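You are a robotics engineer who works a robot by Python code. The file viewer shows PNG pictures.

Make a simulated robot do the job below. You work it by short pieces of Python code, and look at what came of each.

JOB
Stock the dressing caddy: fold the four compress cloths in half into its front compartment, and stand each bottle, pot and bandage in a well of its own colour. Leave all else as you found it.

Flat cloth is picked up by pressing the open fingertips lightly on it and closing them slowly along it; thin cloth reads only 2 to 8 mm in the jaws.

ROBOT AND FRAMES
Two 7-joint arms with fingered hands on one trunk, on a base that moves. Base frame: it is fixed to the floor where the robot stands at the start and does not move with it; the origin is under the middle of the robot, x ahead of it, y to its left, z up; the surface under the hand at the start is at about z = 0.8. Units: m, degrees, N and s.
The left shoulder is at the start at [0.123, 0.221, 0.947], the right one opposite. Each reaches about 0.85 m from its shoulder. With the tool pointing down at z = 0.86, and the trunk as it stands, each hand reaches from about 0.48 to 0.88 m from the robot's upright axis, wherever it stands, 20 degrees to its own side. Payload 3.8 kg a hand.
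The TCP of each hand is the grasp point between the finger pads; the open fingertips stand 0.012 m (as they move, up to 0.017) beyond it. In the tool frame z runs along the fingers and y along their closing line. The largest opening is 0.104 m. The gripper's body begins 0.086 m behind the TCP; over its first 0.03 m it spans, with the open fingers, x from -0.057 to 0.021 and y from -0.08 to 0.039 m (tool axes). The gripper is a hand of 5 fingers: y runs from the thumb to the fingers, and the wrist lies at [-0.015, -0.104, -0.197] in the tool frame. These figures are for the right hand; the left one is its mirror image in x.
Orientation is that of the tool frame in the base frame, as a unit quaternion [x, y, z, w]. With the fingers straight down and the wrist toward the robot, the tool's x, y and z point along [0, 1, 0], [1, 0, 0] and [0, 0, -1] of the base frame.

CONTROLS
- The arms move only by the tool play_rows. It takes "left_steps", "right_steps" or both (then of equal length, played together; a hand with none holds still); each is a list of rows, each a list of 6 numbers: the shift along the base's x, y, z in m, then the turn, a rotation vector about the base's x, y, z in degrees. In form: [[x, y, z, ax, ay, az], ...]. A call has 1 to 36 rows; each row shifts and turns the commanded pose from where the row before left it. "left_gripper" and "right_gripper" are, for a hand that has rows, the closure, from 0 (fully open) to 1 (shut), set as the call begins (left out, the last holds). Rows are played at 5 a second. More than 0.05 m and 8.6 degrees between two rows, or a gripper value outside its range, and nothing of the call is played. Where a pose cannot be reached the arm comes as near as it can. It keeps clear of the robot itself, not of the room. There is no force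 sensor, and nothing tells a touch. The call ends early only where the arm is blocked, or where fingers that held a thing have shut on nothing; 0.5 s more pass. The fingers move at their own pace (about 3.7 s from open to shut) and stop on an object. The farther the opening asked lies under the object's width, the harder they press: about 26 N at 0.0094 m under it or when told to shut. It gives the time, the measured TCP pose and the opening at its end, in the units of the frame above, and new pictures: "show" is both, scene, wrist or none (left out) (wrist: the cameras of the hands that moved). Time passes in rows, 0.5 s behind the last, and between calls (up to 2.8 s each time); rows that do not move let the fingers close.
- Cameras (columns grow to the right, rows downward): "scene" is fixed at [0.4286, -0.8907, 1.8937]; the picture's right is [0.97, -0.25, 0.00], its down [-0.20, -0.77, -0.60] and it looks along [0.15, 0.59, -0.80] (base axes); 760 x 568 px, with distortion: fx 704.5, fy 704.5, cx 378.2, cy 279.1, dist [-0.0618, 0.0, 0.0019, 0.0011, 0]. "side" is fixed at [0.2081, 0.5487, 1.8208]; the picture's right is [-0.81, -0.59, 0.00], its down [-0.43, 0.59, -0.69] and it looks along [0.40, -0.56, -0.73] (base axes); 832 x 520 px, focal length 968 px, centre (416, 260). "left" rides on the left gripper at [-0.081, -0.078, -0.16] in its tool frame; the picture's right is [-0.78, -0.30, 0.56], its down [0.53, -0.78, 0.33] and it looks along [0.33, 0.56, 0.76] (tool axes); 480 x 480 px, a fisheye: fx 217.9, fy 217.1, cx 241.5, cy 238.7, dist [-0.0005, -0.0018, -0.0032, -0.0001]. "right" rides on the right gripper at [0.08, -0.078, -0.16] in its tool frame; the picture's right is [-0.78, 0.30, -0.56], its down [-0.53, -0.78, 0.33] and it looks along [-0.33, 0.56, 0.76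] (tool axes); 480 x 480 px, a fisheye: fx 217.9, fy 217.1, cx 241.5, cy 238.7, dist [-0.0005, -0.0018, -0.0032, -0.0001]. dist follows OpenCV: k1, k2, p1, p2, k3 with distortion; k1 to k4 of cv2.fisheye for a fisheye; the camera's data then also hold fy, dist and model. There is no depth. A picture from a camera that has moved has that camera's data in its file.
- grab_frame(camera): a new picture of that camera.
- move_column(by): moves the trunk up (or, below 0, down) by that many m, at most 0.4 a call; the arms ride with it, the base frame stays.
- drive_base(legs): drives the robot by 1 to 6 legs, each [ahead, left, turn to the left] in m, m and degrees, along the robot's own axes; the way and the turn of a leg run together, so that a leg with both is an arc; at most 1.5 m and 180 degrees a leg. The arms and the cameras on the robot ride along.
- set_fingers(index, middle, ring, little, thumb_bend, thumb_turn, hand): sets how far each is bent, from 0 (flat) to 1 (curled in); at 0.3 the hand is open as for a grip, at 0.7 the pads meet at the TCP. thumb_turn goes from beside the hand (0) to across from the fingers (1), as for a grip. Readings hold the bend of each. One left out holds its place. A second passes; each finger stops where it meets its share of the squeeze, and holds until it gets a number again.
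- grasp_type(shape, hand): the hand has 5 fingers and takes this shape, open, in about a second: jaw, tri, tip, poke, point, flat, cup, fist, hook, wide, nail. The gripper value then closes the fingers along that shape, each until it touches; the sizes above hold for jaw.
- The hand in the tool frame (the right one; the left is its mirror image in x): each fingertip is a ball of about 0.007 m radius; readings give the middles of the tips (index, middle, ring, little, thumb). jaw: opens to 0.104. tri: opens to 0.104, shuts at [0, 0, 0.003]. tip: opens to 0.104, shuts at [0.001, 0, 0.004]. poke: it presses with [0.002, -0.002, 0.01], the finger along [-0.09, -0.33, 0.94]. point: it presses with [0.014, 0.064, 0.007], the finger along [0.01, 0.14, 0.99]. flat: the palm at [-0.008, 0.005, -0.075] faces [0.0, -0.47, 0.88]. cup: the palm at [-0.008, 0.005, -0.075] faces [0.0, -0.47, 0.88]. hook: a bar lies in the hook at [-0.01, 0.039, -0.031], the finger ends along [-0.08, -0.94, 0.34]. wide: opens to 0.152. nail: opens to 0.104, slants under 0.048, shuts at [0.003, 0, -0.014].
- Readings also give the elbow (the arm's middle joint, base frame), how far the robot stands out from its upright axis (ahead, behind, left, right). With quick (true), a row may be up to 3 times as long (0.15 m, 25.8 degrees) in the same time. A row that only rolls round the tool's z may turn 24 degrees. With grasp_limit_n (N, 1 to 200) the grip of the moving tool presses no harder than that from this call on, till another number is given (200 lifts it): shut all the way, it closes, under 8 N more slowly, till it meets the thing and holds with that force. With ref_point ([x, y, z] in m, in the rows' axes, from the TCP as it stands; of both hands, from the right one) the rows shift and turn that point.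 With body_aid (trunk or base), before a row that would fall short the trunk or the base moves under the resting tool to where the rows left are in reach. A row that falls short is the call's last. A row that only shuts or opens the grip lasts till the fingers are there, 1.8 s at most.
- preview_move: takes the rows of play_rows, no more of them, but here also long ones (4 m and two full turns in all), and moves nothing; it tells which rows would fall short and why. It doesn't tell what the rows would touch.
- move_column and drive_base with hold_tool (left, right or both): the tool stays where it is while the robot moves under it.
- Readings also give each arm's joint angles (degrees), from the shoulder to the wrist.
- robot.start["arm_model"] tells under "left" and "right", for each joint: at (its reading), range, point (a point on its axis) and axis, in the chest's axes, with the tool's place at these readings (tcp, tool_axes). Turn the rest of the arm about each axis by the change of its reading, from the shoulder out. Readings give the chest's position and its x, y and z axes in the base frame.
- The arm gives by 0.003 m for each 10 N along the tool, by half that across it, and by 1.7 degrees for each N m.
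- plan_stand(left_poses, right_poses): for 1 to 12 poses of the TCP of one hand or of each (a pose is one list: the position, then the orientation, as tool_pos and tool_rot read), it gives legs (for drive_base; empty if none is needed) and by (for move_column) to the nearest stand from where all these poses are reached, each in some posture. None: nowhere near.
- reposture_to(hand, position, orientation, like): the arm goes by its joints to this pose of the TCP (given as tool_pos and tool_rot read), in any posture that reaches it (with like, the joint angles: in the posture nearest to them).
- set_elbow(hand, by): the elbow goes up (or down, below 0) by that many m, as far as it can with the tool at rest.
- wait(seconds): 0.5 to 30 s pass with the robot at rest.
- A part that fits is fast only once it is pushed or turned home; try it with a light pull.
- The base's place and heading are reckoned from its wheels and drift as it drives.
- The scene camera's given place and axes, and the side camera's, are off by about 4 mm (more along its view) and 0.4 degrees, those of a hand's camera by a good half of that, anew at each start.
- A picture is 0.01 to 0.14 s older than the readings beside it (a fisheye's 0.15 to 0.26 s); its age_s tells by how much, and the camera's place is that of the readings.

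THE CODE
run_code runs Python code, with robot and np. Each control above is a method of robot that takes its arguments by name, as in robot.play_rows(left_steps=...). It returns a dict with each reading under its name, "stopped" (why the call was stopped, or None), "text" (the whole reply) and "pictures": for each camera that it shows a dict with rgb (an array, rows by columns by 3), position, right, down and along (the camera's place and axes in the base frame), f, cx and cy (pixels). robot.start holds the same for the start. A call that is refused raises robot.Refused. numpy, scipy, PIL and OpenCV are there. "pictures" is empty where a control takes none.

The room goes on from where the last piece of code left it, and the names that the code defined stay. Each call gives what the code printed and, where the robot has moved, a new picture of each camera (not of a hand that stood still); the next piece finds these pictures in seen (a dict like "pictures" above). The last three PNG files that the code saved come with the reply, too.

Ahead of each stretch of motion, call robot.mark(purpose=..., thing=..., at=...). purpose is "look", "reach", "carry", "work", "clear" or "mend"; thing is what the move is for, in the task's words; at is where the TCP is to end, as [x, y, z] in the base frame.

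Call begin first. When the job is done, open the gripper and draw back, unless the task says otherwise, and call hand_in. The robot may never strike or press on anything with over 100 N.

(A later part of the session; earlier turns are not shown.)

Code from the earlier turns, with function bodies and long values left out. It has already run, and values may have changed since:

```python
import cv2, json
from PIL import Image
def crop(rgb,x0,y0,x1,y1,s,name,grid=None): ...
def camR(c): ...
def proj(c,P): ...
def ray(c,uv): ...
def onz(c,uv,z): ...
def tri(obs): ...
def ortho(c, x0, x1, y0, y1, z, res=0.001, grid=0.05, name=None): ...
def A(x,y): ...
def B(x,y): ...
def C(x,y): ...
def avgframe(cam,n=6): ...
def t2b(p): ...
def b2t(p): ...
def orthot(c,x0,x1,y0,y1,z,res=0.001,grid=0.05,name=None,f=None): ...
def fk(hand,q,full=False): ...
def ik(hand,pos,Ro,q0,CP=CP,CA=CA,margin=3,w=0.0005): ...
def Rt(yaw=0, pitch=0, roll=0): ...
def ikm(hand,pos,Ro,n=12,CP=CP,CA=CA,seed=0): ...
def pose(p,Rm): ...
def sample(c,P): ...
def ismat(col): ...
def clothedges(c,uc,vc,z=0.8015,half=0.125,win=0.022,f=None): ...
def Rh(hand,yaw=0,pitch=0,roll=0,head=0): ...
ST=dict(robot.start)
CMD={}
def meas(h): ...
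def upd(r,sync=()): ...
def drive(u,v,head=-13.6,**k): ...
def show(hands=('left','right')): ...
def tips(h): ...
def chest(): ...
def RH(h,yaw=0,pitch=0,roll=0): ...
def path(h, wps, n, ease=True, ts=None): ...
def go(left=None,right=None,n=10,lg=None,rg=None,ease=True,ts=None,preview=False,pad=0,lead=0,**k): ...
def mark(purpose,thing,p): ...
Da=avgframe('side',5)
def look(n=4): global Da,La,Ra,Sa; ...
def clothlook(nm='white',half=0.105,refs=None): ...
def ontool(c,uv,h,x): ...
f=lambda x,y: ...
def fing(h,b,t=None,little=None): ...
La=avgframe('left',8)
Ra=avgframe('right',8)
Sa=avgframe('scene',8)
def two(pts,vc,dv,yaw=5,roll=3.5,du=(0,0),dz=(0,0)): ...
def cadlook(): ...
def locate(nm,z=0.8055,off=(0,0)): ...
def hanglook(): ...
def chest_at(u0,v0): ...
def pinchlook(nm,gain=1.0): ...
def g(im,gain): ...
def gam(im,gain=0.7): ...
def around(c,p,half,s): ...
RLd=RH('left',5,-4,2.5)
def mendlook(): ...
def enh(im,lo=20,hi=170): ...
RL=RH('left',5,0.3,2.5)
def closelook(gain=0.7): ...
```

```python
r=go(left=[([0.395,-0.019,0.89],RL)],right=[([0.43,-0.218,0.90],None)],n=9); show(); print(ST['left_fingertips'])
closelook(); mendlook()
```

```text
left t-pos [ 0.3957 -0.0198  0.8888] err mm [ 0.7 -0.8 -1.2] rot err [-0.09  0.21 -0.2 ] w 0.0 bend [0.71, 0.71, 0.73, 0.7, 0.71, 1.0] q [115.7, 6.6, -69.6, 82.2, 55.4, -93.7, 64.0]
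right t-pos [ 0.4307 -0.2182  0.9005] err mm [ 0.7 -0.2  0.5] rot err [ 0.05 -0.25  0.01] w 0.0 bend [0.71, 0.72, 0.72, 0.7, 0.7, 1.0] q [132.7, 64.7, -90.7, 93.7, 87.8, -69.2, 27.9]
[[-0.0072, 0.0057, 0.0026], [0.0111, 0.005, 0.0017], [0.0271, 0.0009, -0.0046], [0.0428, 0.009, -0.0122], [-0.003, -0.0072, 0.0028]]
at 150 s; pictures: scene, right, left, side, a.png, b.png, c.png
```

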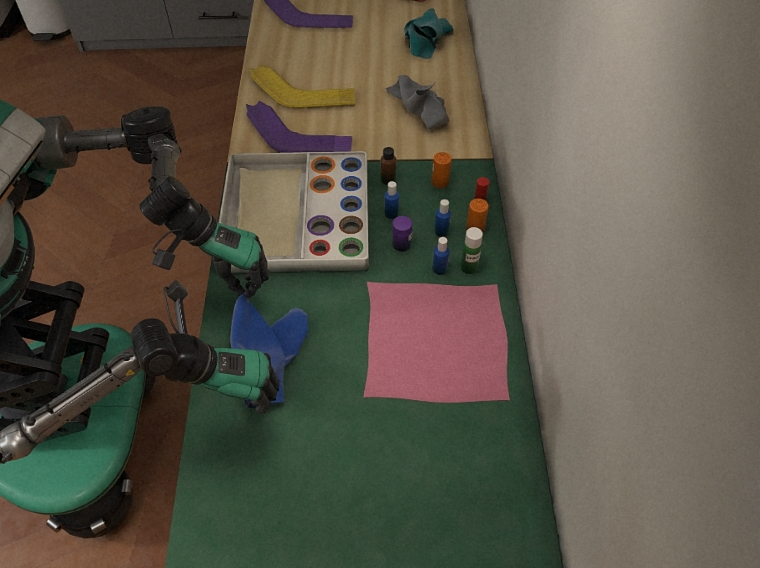

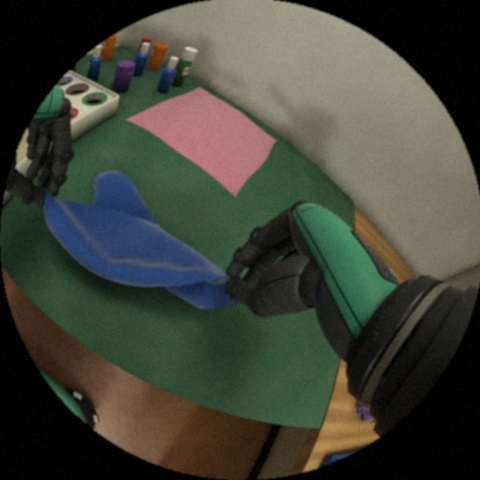

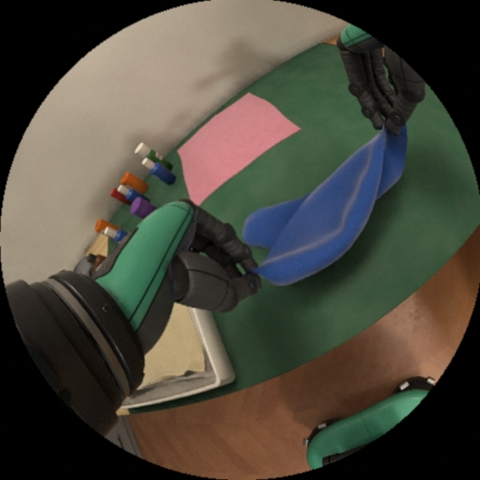

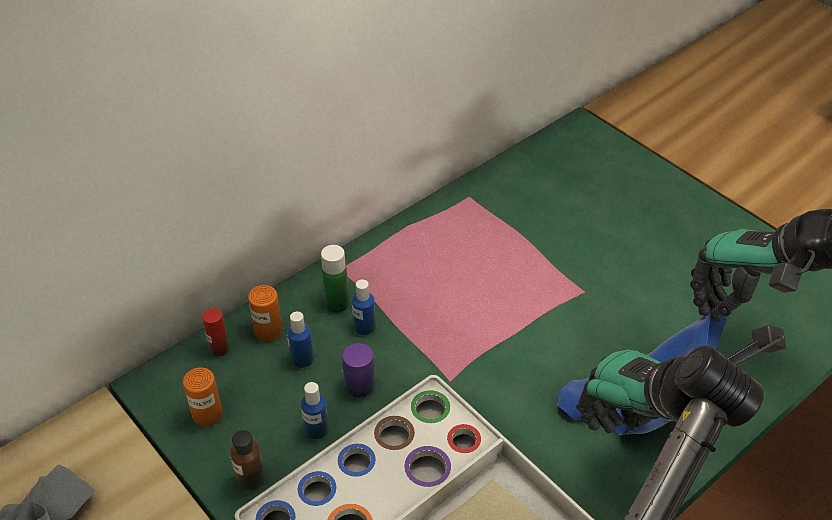

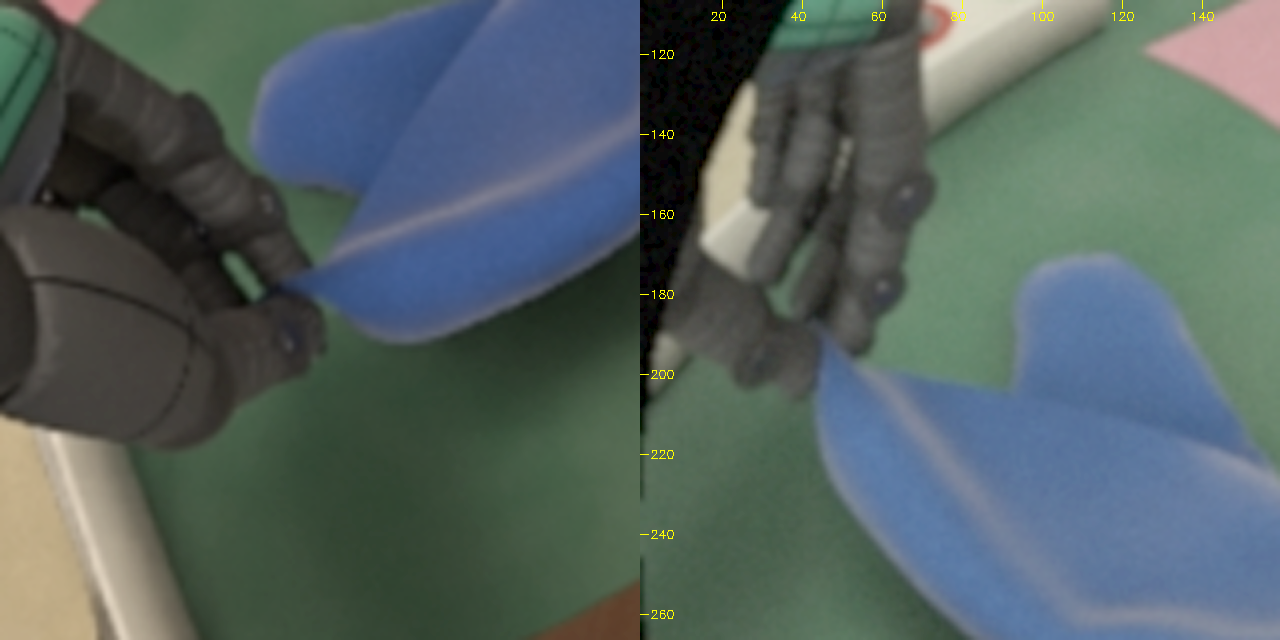

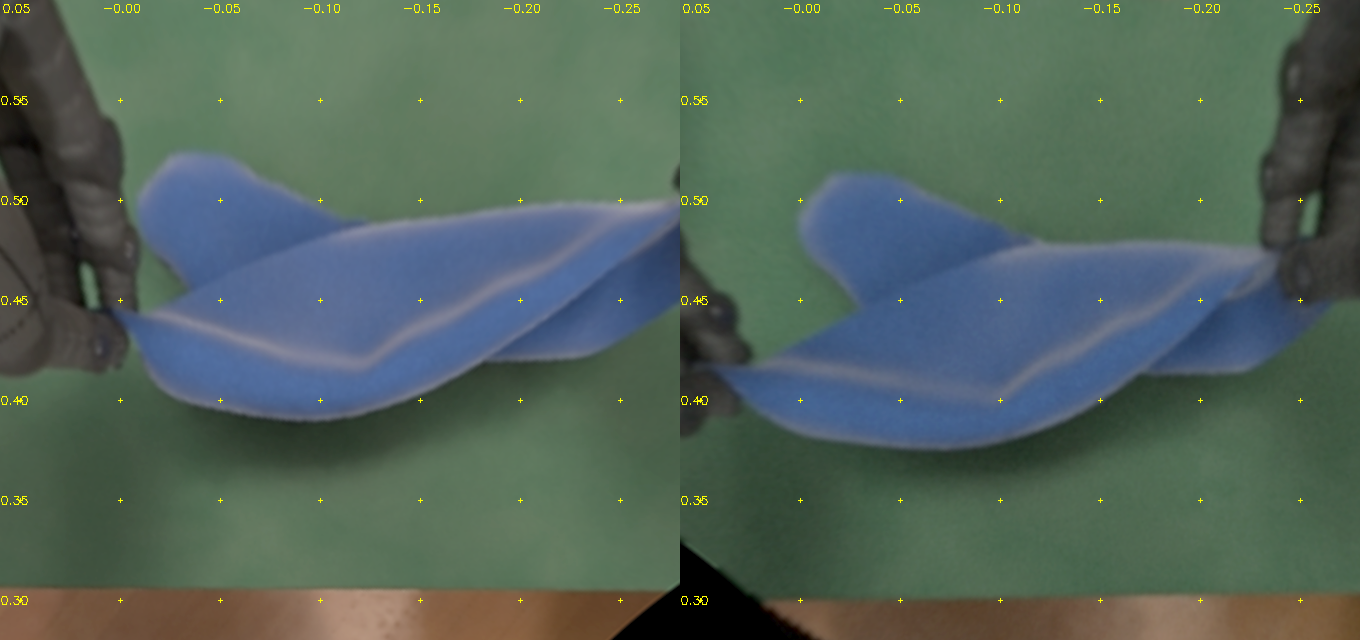

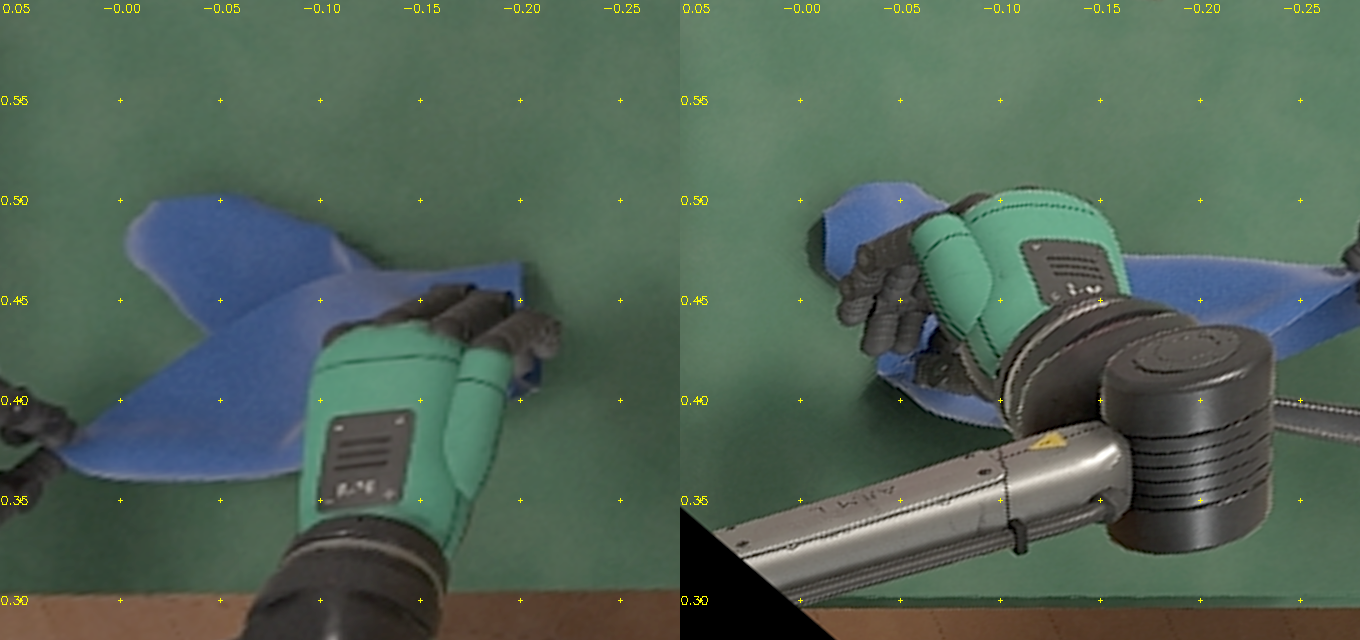

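```python
mark('mend','blue compress cloth',[0.43,0.005,1.06])
r=go(left=[([0.41,-0.008,0.97],RH('left',5,4,2.5)),([0.43,0.003,1.06],RH('left',5,10,2.5))],right=[([0.435,-0.217,0.975],RH('right',5,4,4)),([0.44,-0.217,1.06],RH('right',5,10,2.5))],n=16); show()
def airlook(pc):
    look(6)
    Image.fromarray(np.vstack([np.hstack([around(Sa,pc,107,3)[:640,:640],around(Da,pc,160,2)]),np.hstack([around(La,pc,160,2),around(Ra,pc,160,2)])])).save('a.png')
airlook([0.435,-0.11,0.96])
```

```text
left t-pos [0.43   0.002  1.0591] err mm [-0.  -1.  -0.9] rot err [0.   0.22 0.02] w 0.0 bend [0.71, 0.71, 0.73, 0.7, 0.71, 1.0] q [132.6, 2.5, -63.4, 64.5, 57.6, -93.7, 51.2]
right t-pos [ 0.4406 -0.2174  1.0598] err mm [ 0.6 -0.4 -0.2] rot err [ 0.04  0.1  -0.09] w 0.0 bend [0.71, 0.72, 0.72, 0.7, 0.7, 1.0] q [145.0, 55.0, -84.9, 80.6, 87.7, -78.9, 23.1]
at 154 s; pictures: scene, right, left, side, t.png, a.png
```

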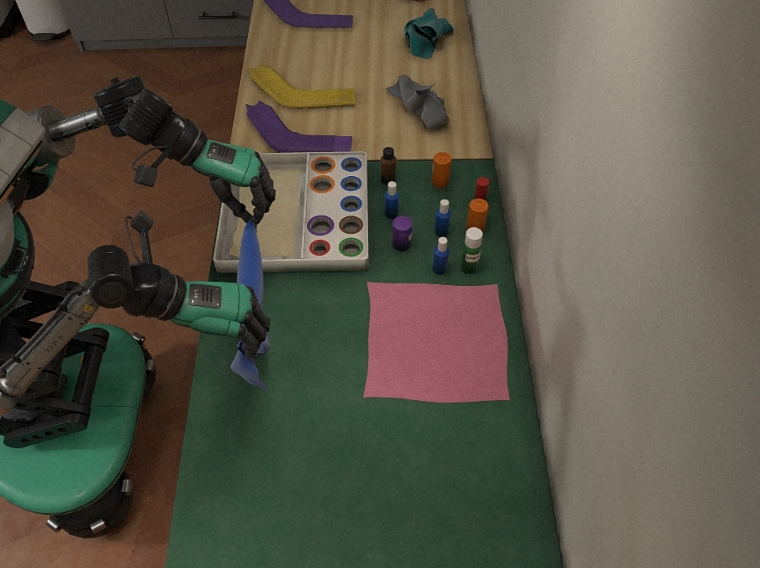

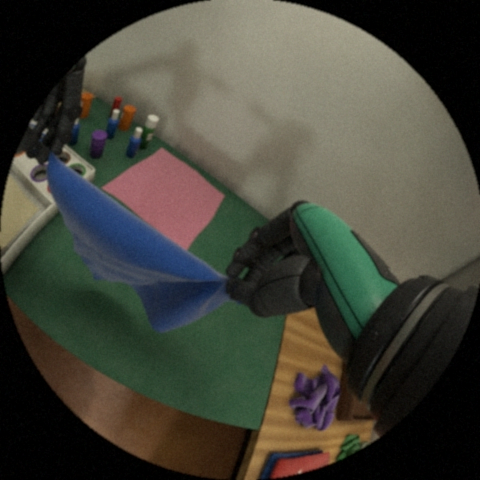

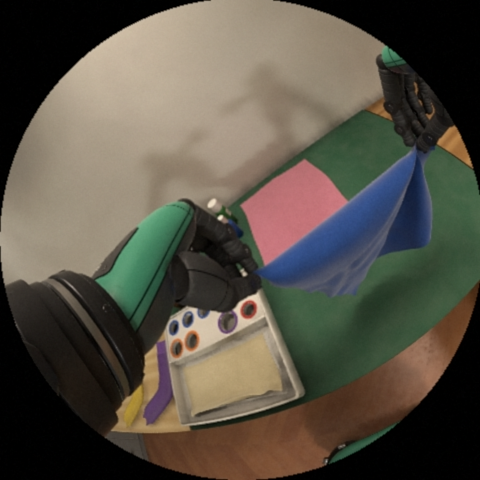

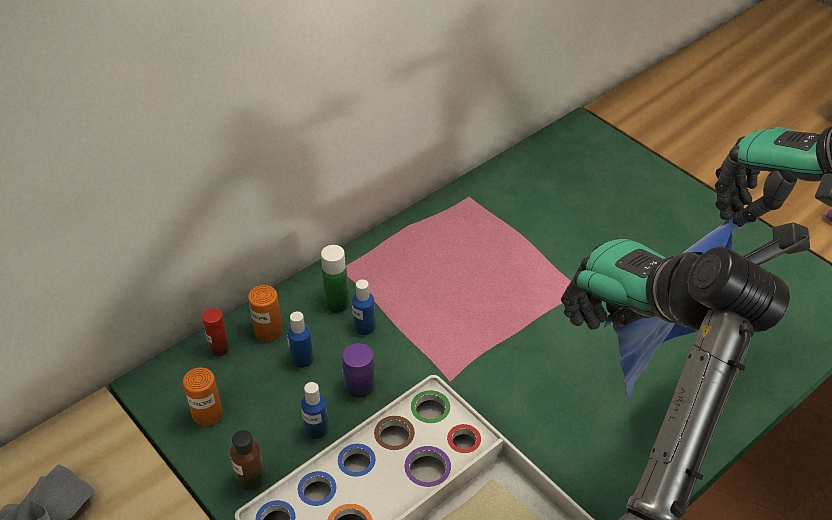

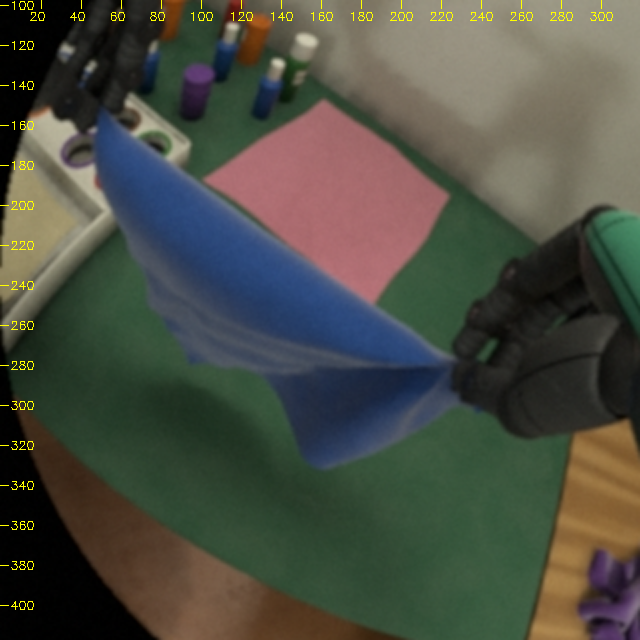

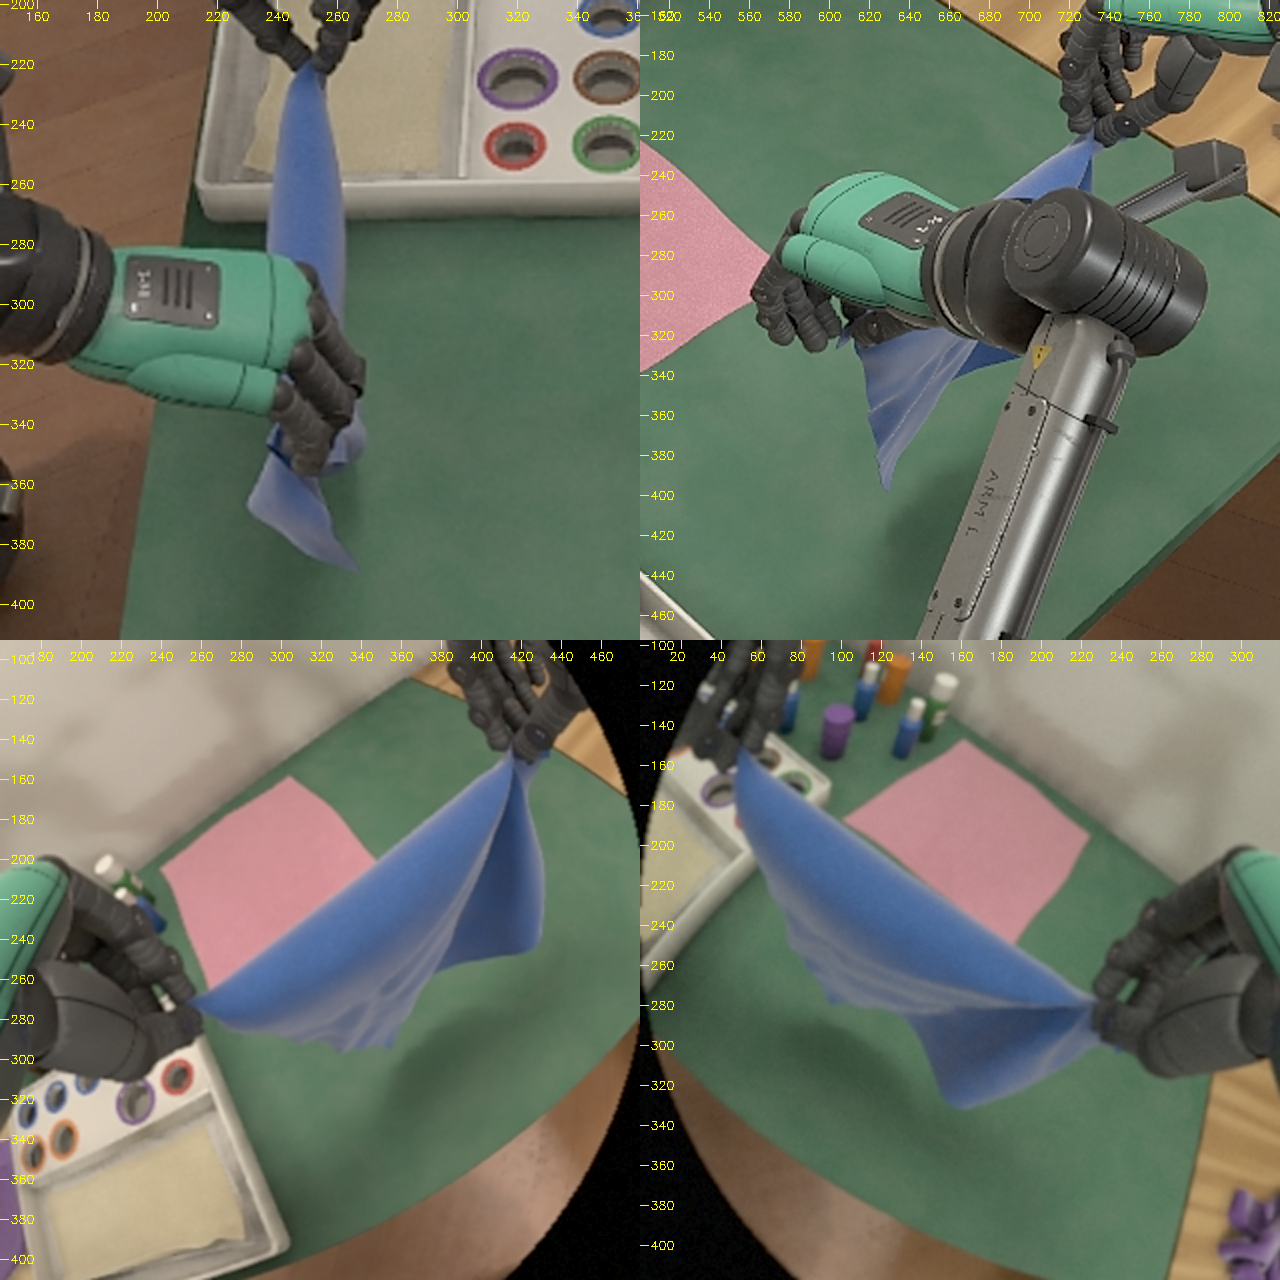

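```python
print(b2t(tri([(La,(354,296)),(Da,(629,398))])[0]))
L0=np.array([0.388,0.095]);P0_=L0-0.222*np.array([0.465,0.885]);dr=np.array([0.885,-0.465])
pts=[(0,1.055,10),(0.03,1.012,12),(0.09,0.97,16),(0.15,0.925,21),(0.19,0.885,25),(0.212,0.852,27)]
wl=[(list(L0+d*dr)+[z],RH('left',8,p,2.5)) for d,z,p in pts]
wr=[(list(P0_+d*dr)+[max(z,0.862)],RH('right',5,pr_,2.5)) for (d,z,p),pr_ in zip(pts,(12,10,8,5,2,1))]
ts=[0.33,0.45,0.6,0.76,0.89,1]
go(left=wl,right=wr,n=28,ts=ts,preview=True)
mark('mend','blue compress cloth',wl[-1][0])
r=go(left=wl,right=wr,n=28,ts=ts); show(); mendlook()
```

```text
[ 0.43469374 -0.07529643  0.8254    ]
left max row [0.027 1.519]
right max row [0.027 1.059]
every row is in reach
left fingertips at the last pose, as now bent (base frame): [[0.562, -0.149, 0.853], [0.568, -0.132, 0.852], [0.568, -0.114, 0.855], [0.579, -0.101, 0.865], [0.553, -0.141, 0.846]]
right fingertips at the last pose, as now bent (base frame): [[0.42, -0.3, 0.859], [0.414, -0.318, 0.86], [0.412, -0.333, 0.864], [0.416, -0.351, 0.872], [0.406, -0.304, 0.859]]
left t-pos [ 0.5763 -0.0045  0.8514] err mm [ 0.7 -0.9 -0.6] rot err [ 0.03  0.12 -0.03] w 0.0 bend [0.71, 0.71, 0.73, 0.7, 0.71, 1.0] q [108.9, 4.9, -76.3, 61.4, 29.9, -56.2, 59.3]
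right t-pos [ 0.4736 -0.2012  0.8618] err mm [ 1.2 -1.1 -0.2] rot err [-0.1  -0.3   0.13] w 0.0 bend [0.71, 0.72, 0.72, 0.7, 0.7, 1.0] q [126.6, 56.9, -90.1, 87.1, 81.5, -65.8, 28.3]
at 160 s; pictures: scene, right, left, side, b.png, c.png
```

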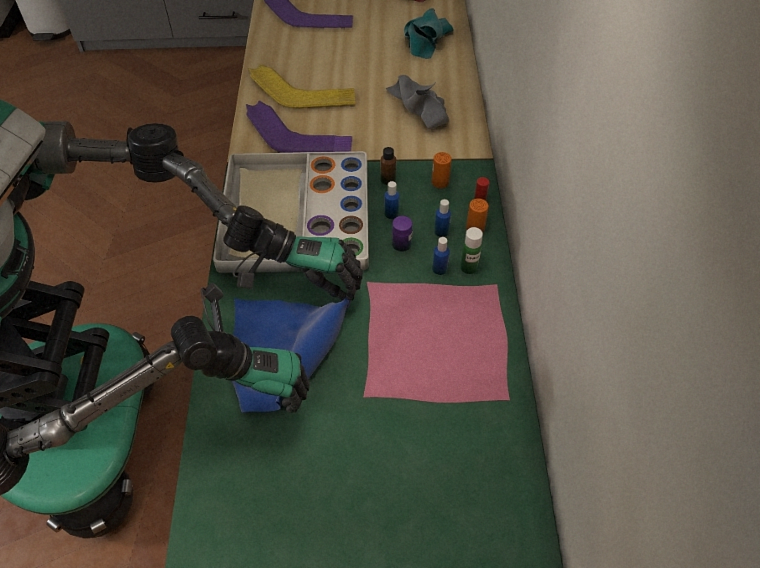

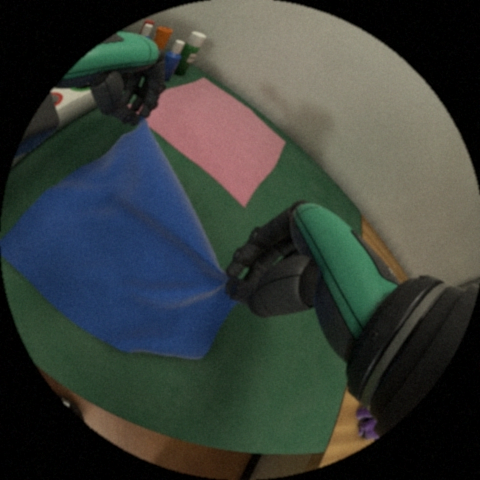

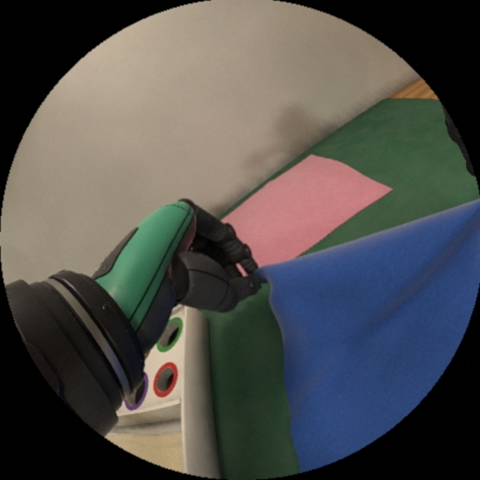

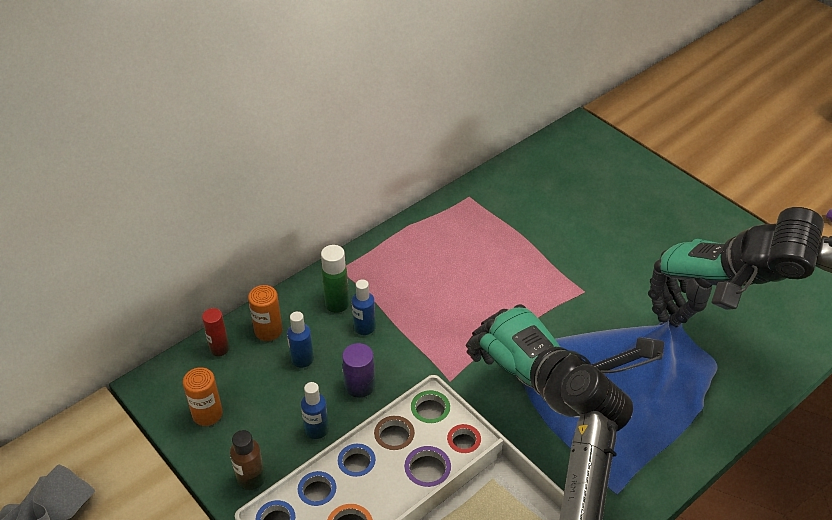

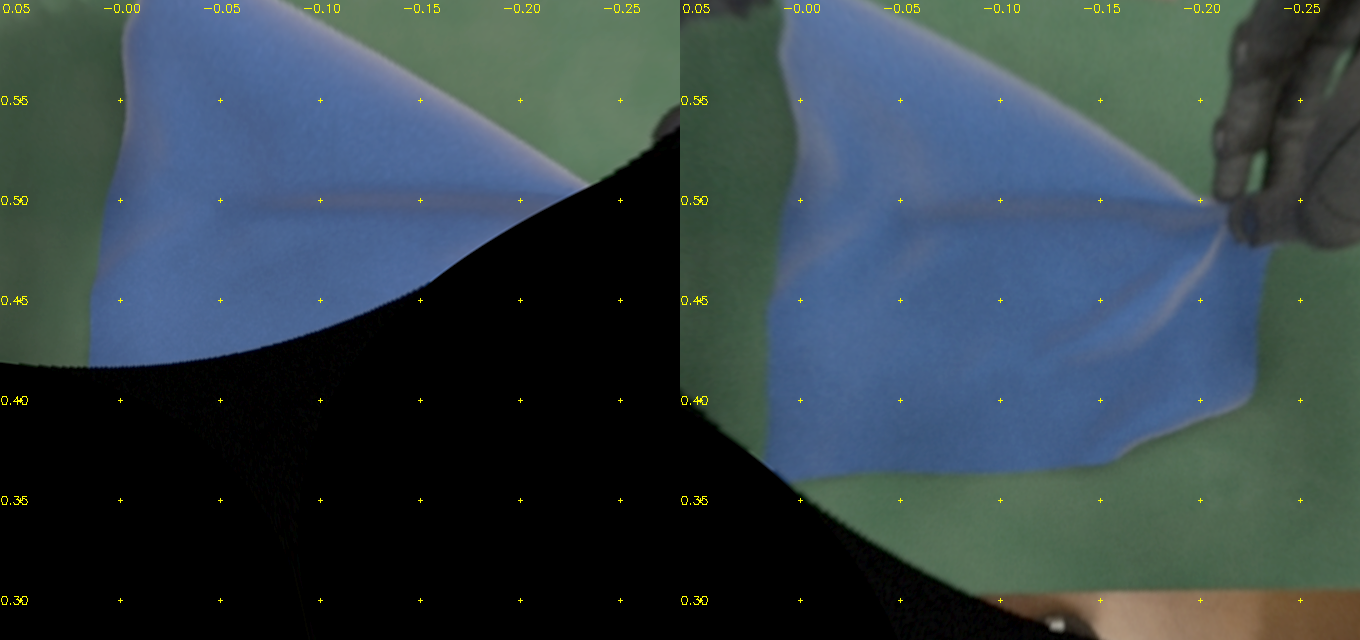

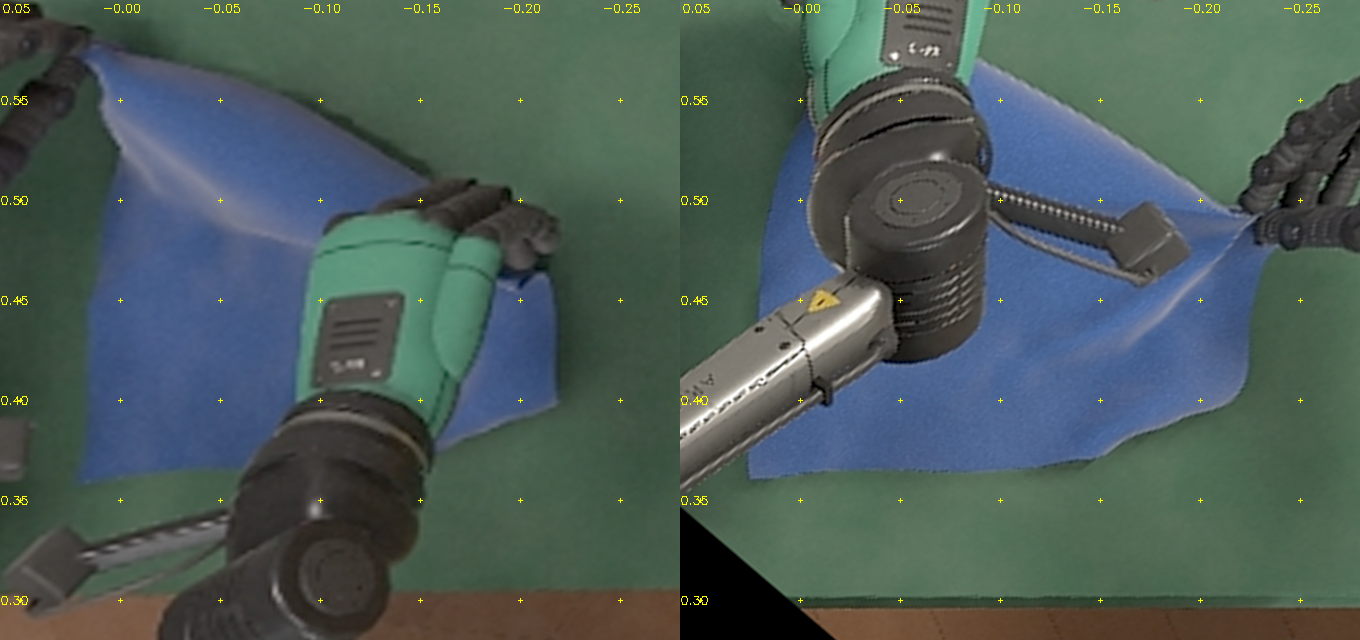

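```python
print({h:(b2t(CMD[h][0])) for h in CMD})
```

```text
{'left': array([ 0.57562, -0.00358,  0.852  ]), 'right': array([ 0.47239, -0.20005,  0.862  ])}
at 160 s; pictures: none, as the robot has not moved
```

```python
mendlook()
Image.fromarray(np.hstack([cv2.resize(La['rgb'],(800,800)),cv2.resize(Ra['rgb'],(800,800))])).save('a.png')
show(); print(ST['robot x, y, heading']); print(tips('left').round(3)); print(tips('right').round(3))
```

```text
left t-pos [ 0.5763 -0.0045  0.8514] err mm [ 0.7 -0.9 -0.6] rot err [ 0.03  0.12 -0.03] w 0.0 bend [0.71, 0.71, 0.73, 0.7, 0.71, 1.0] q [108.9, 4.9, -76.3, 61.4, 29.9, -56.2, 59.3]
right t-pos [ 0.4736 -0.2012  0.8618] err mm [ 1.2 -1.1 -0.2] rot err [-0.1  -0.3   0.13] w 0.0 bend [0.71, 0.72, 0.72, 0.7, 0.7, 1.0] q [126.6, 56.9, -90.1, 87.1, 81.5, -65.8, 28.3]
[-0.1996, 0.1253, -14.0]
[[ 0.581 -0.013  0.852]
 [ 0.583  0.006  0.852]
 [ 0.579  0.023  0.855]
 [ 0.586  0.038  0.865]
 [ 0.57  -0.007  0.845]]
[[ 0.479 -0.193  0.859]
 [ 0.478 -0.212  0.86 ]
 [ 0.479 -0.227  0.863]
 [ 0.487 -0.243  0.872]
 [ 0.465 -0.201  0.859]]
at 160 s; pictures: b.png, c.png, a.png
```

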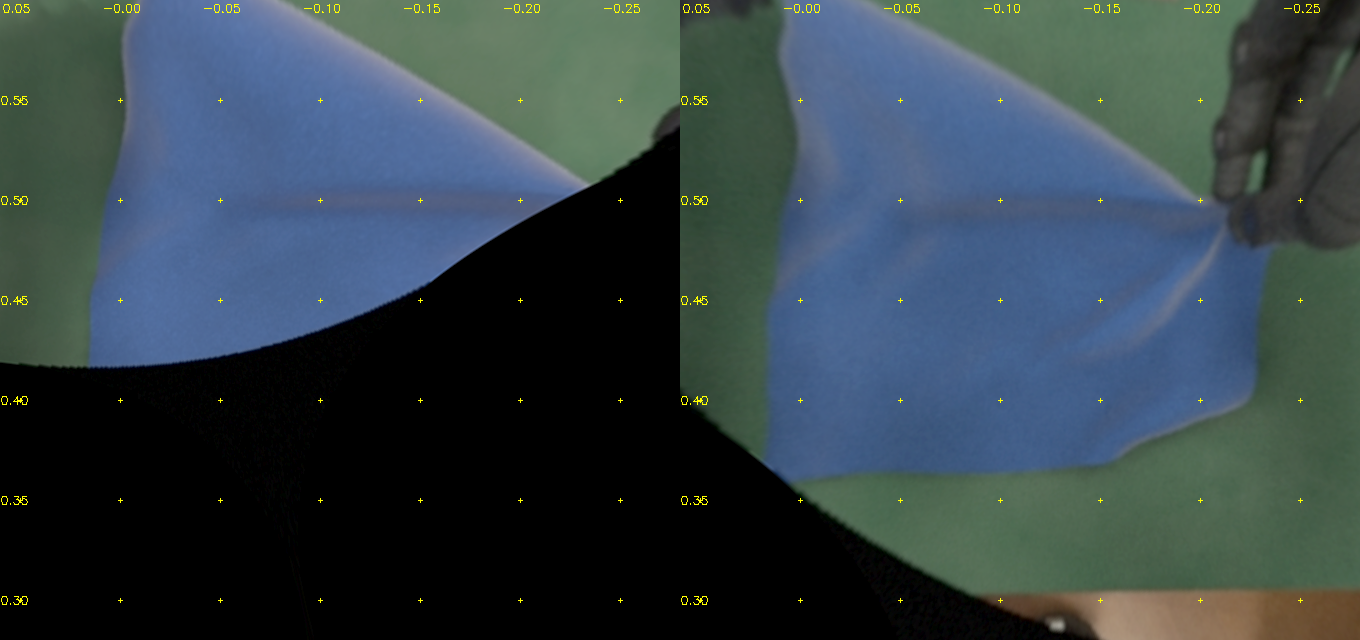

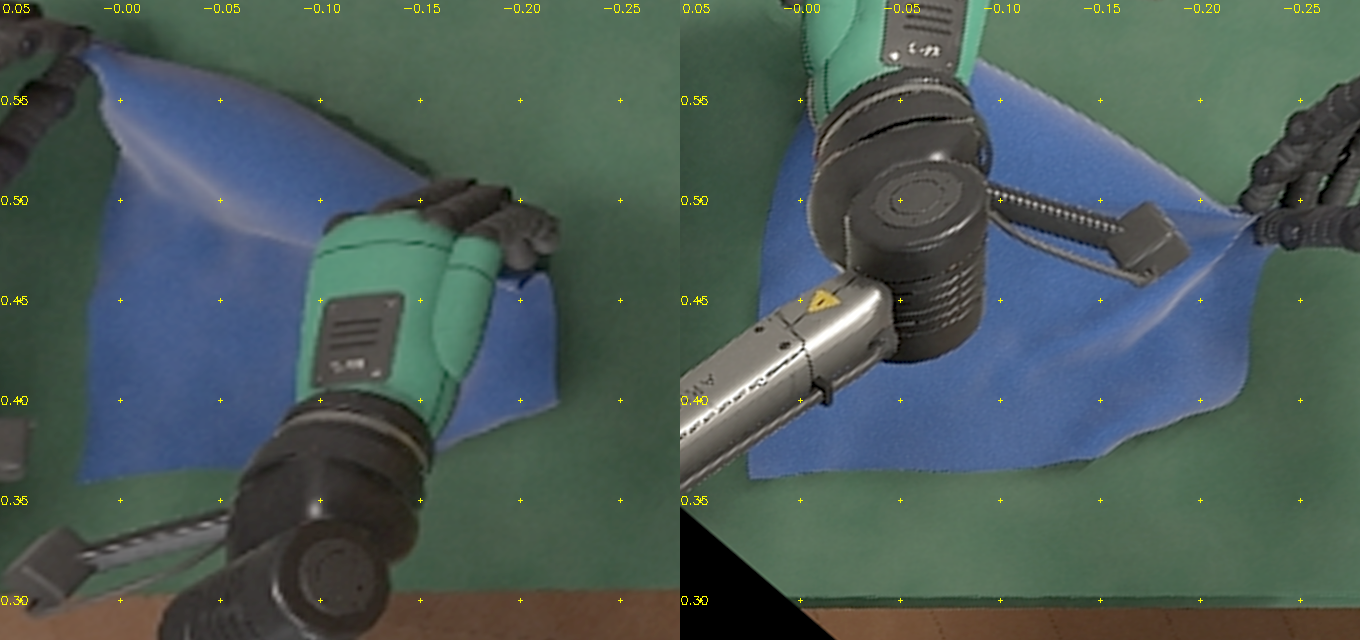

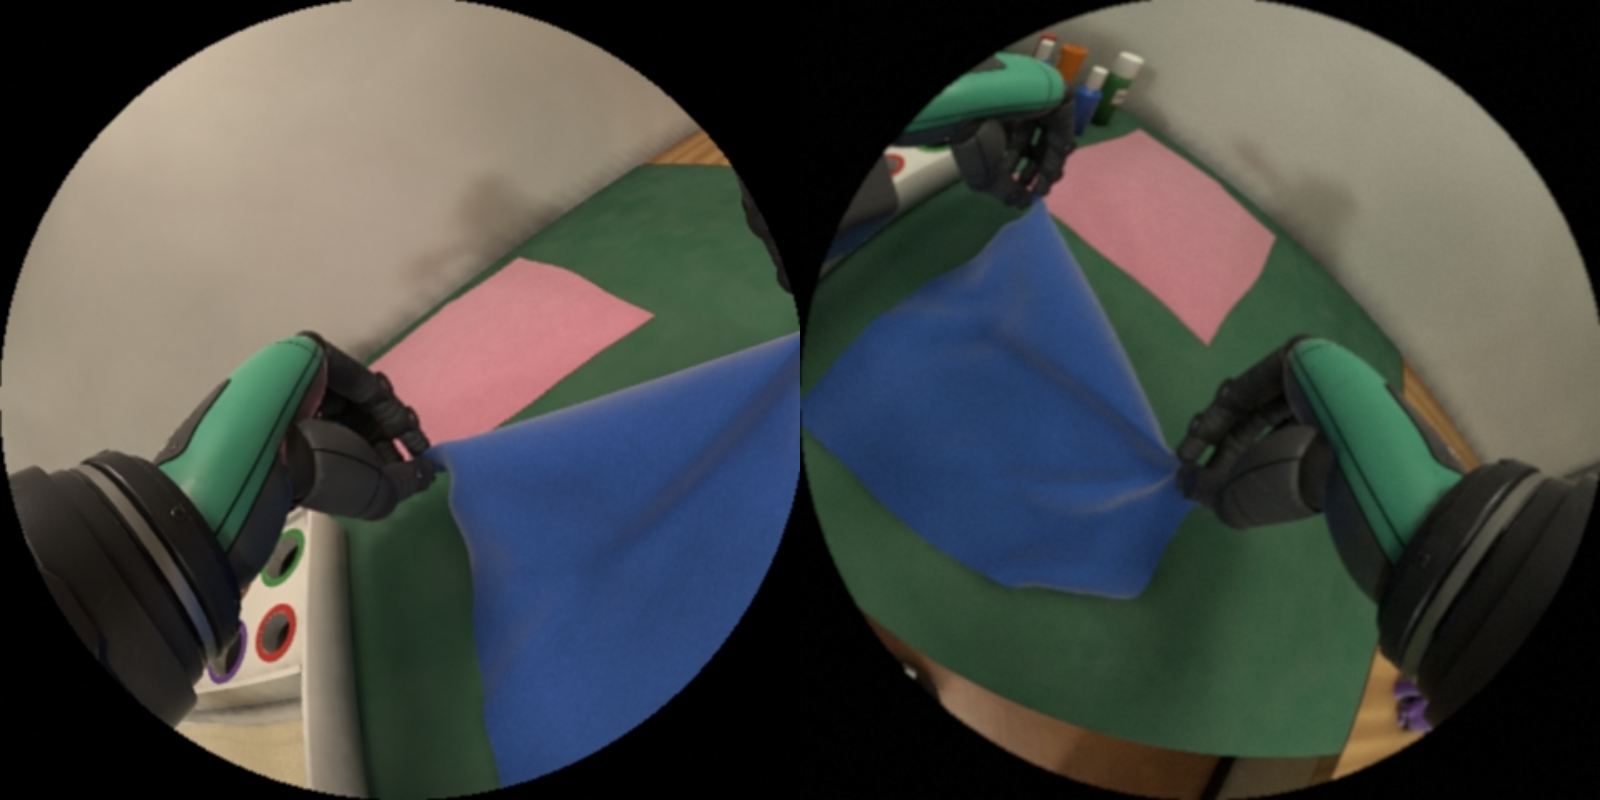

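```python
RL=RH('left',5,0.3,2.5); RR=RH('right',5,0.3,2.5)
mark('mend','blue compress cloth',[0.498,-0.020,0.85])
go(left=[([0.592,-0.005,0.832],RH('left',8,27,2.5))],right=[([0.482,-0.203,0.846],RR)],n=5)
go(left=[([0.592,-0.005,0.833],RH('left',8,27,2.5))],n=1,lg=0.78)
go(left=[([0.590,-0.006,0.856],RH('left',8,25,2.5)),([0.55,-0.012,0.872],RH('left',7,15,2.5)),([0.498,-0.019,0.856],RL)],n=11,lg=0.6)
show(); mendlook()
Image.fromarray(np.hstack([cv2.resize(La['rgb'],(800,800)),cv2.resize(Ra['rgb'],(800,800))])).save('a.png')
```

```text
left t-pos [ 0.4991 -0.0193  0.8552] err mm [ 1.1 -0.3 -0.8] rot err [0.08 0.06 0.12] w 0.0415 bend [0.54, 0.54, 0.54, 0.54, 0.55, 1.0] q [118.5, -2.5, -77.0, 51.8, 59.3, -76.9, 50.2]
right t-pos [ 0.4835 -0.204   0.8459] err mm [ 1.5 -1.  -0.1] rot err [-0.07  0.15  0.16] w 0.0 bend [0.71, 0.72, 0.72, 0.7, 0.7, 1.0] q [124.8, 55.3, -90.3, 83.9, 81.8, -64.9, 26.8]
at 165 s; pictures: scene, right, left, side, b.png, c.png, a.png
```

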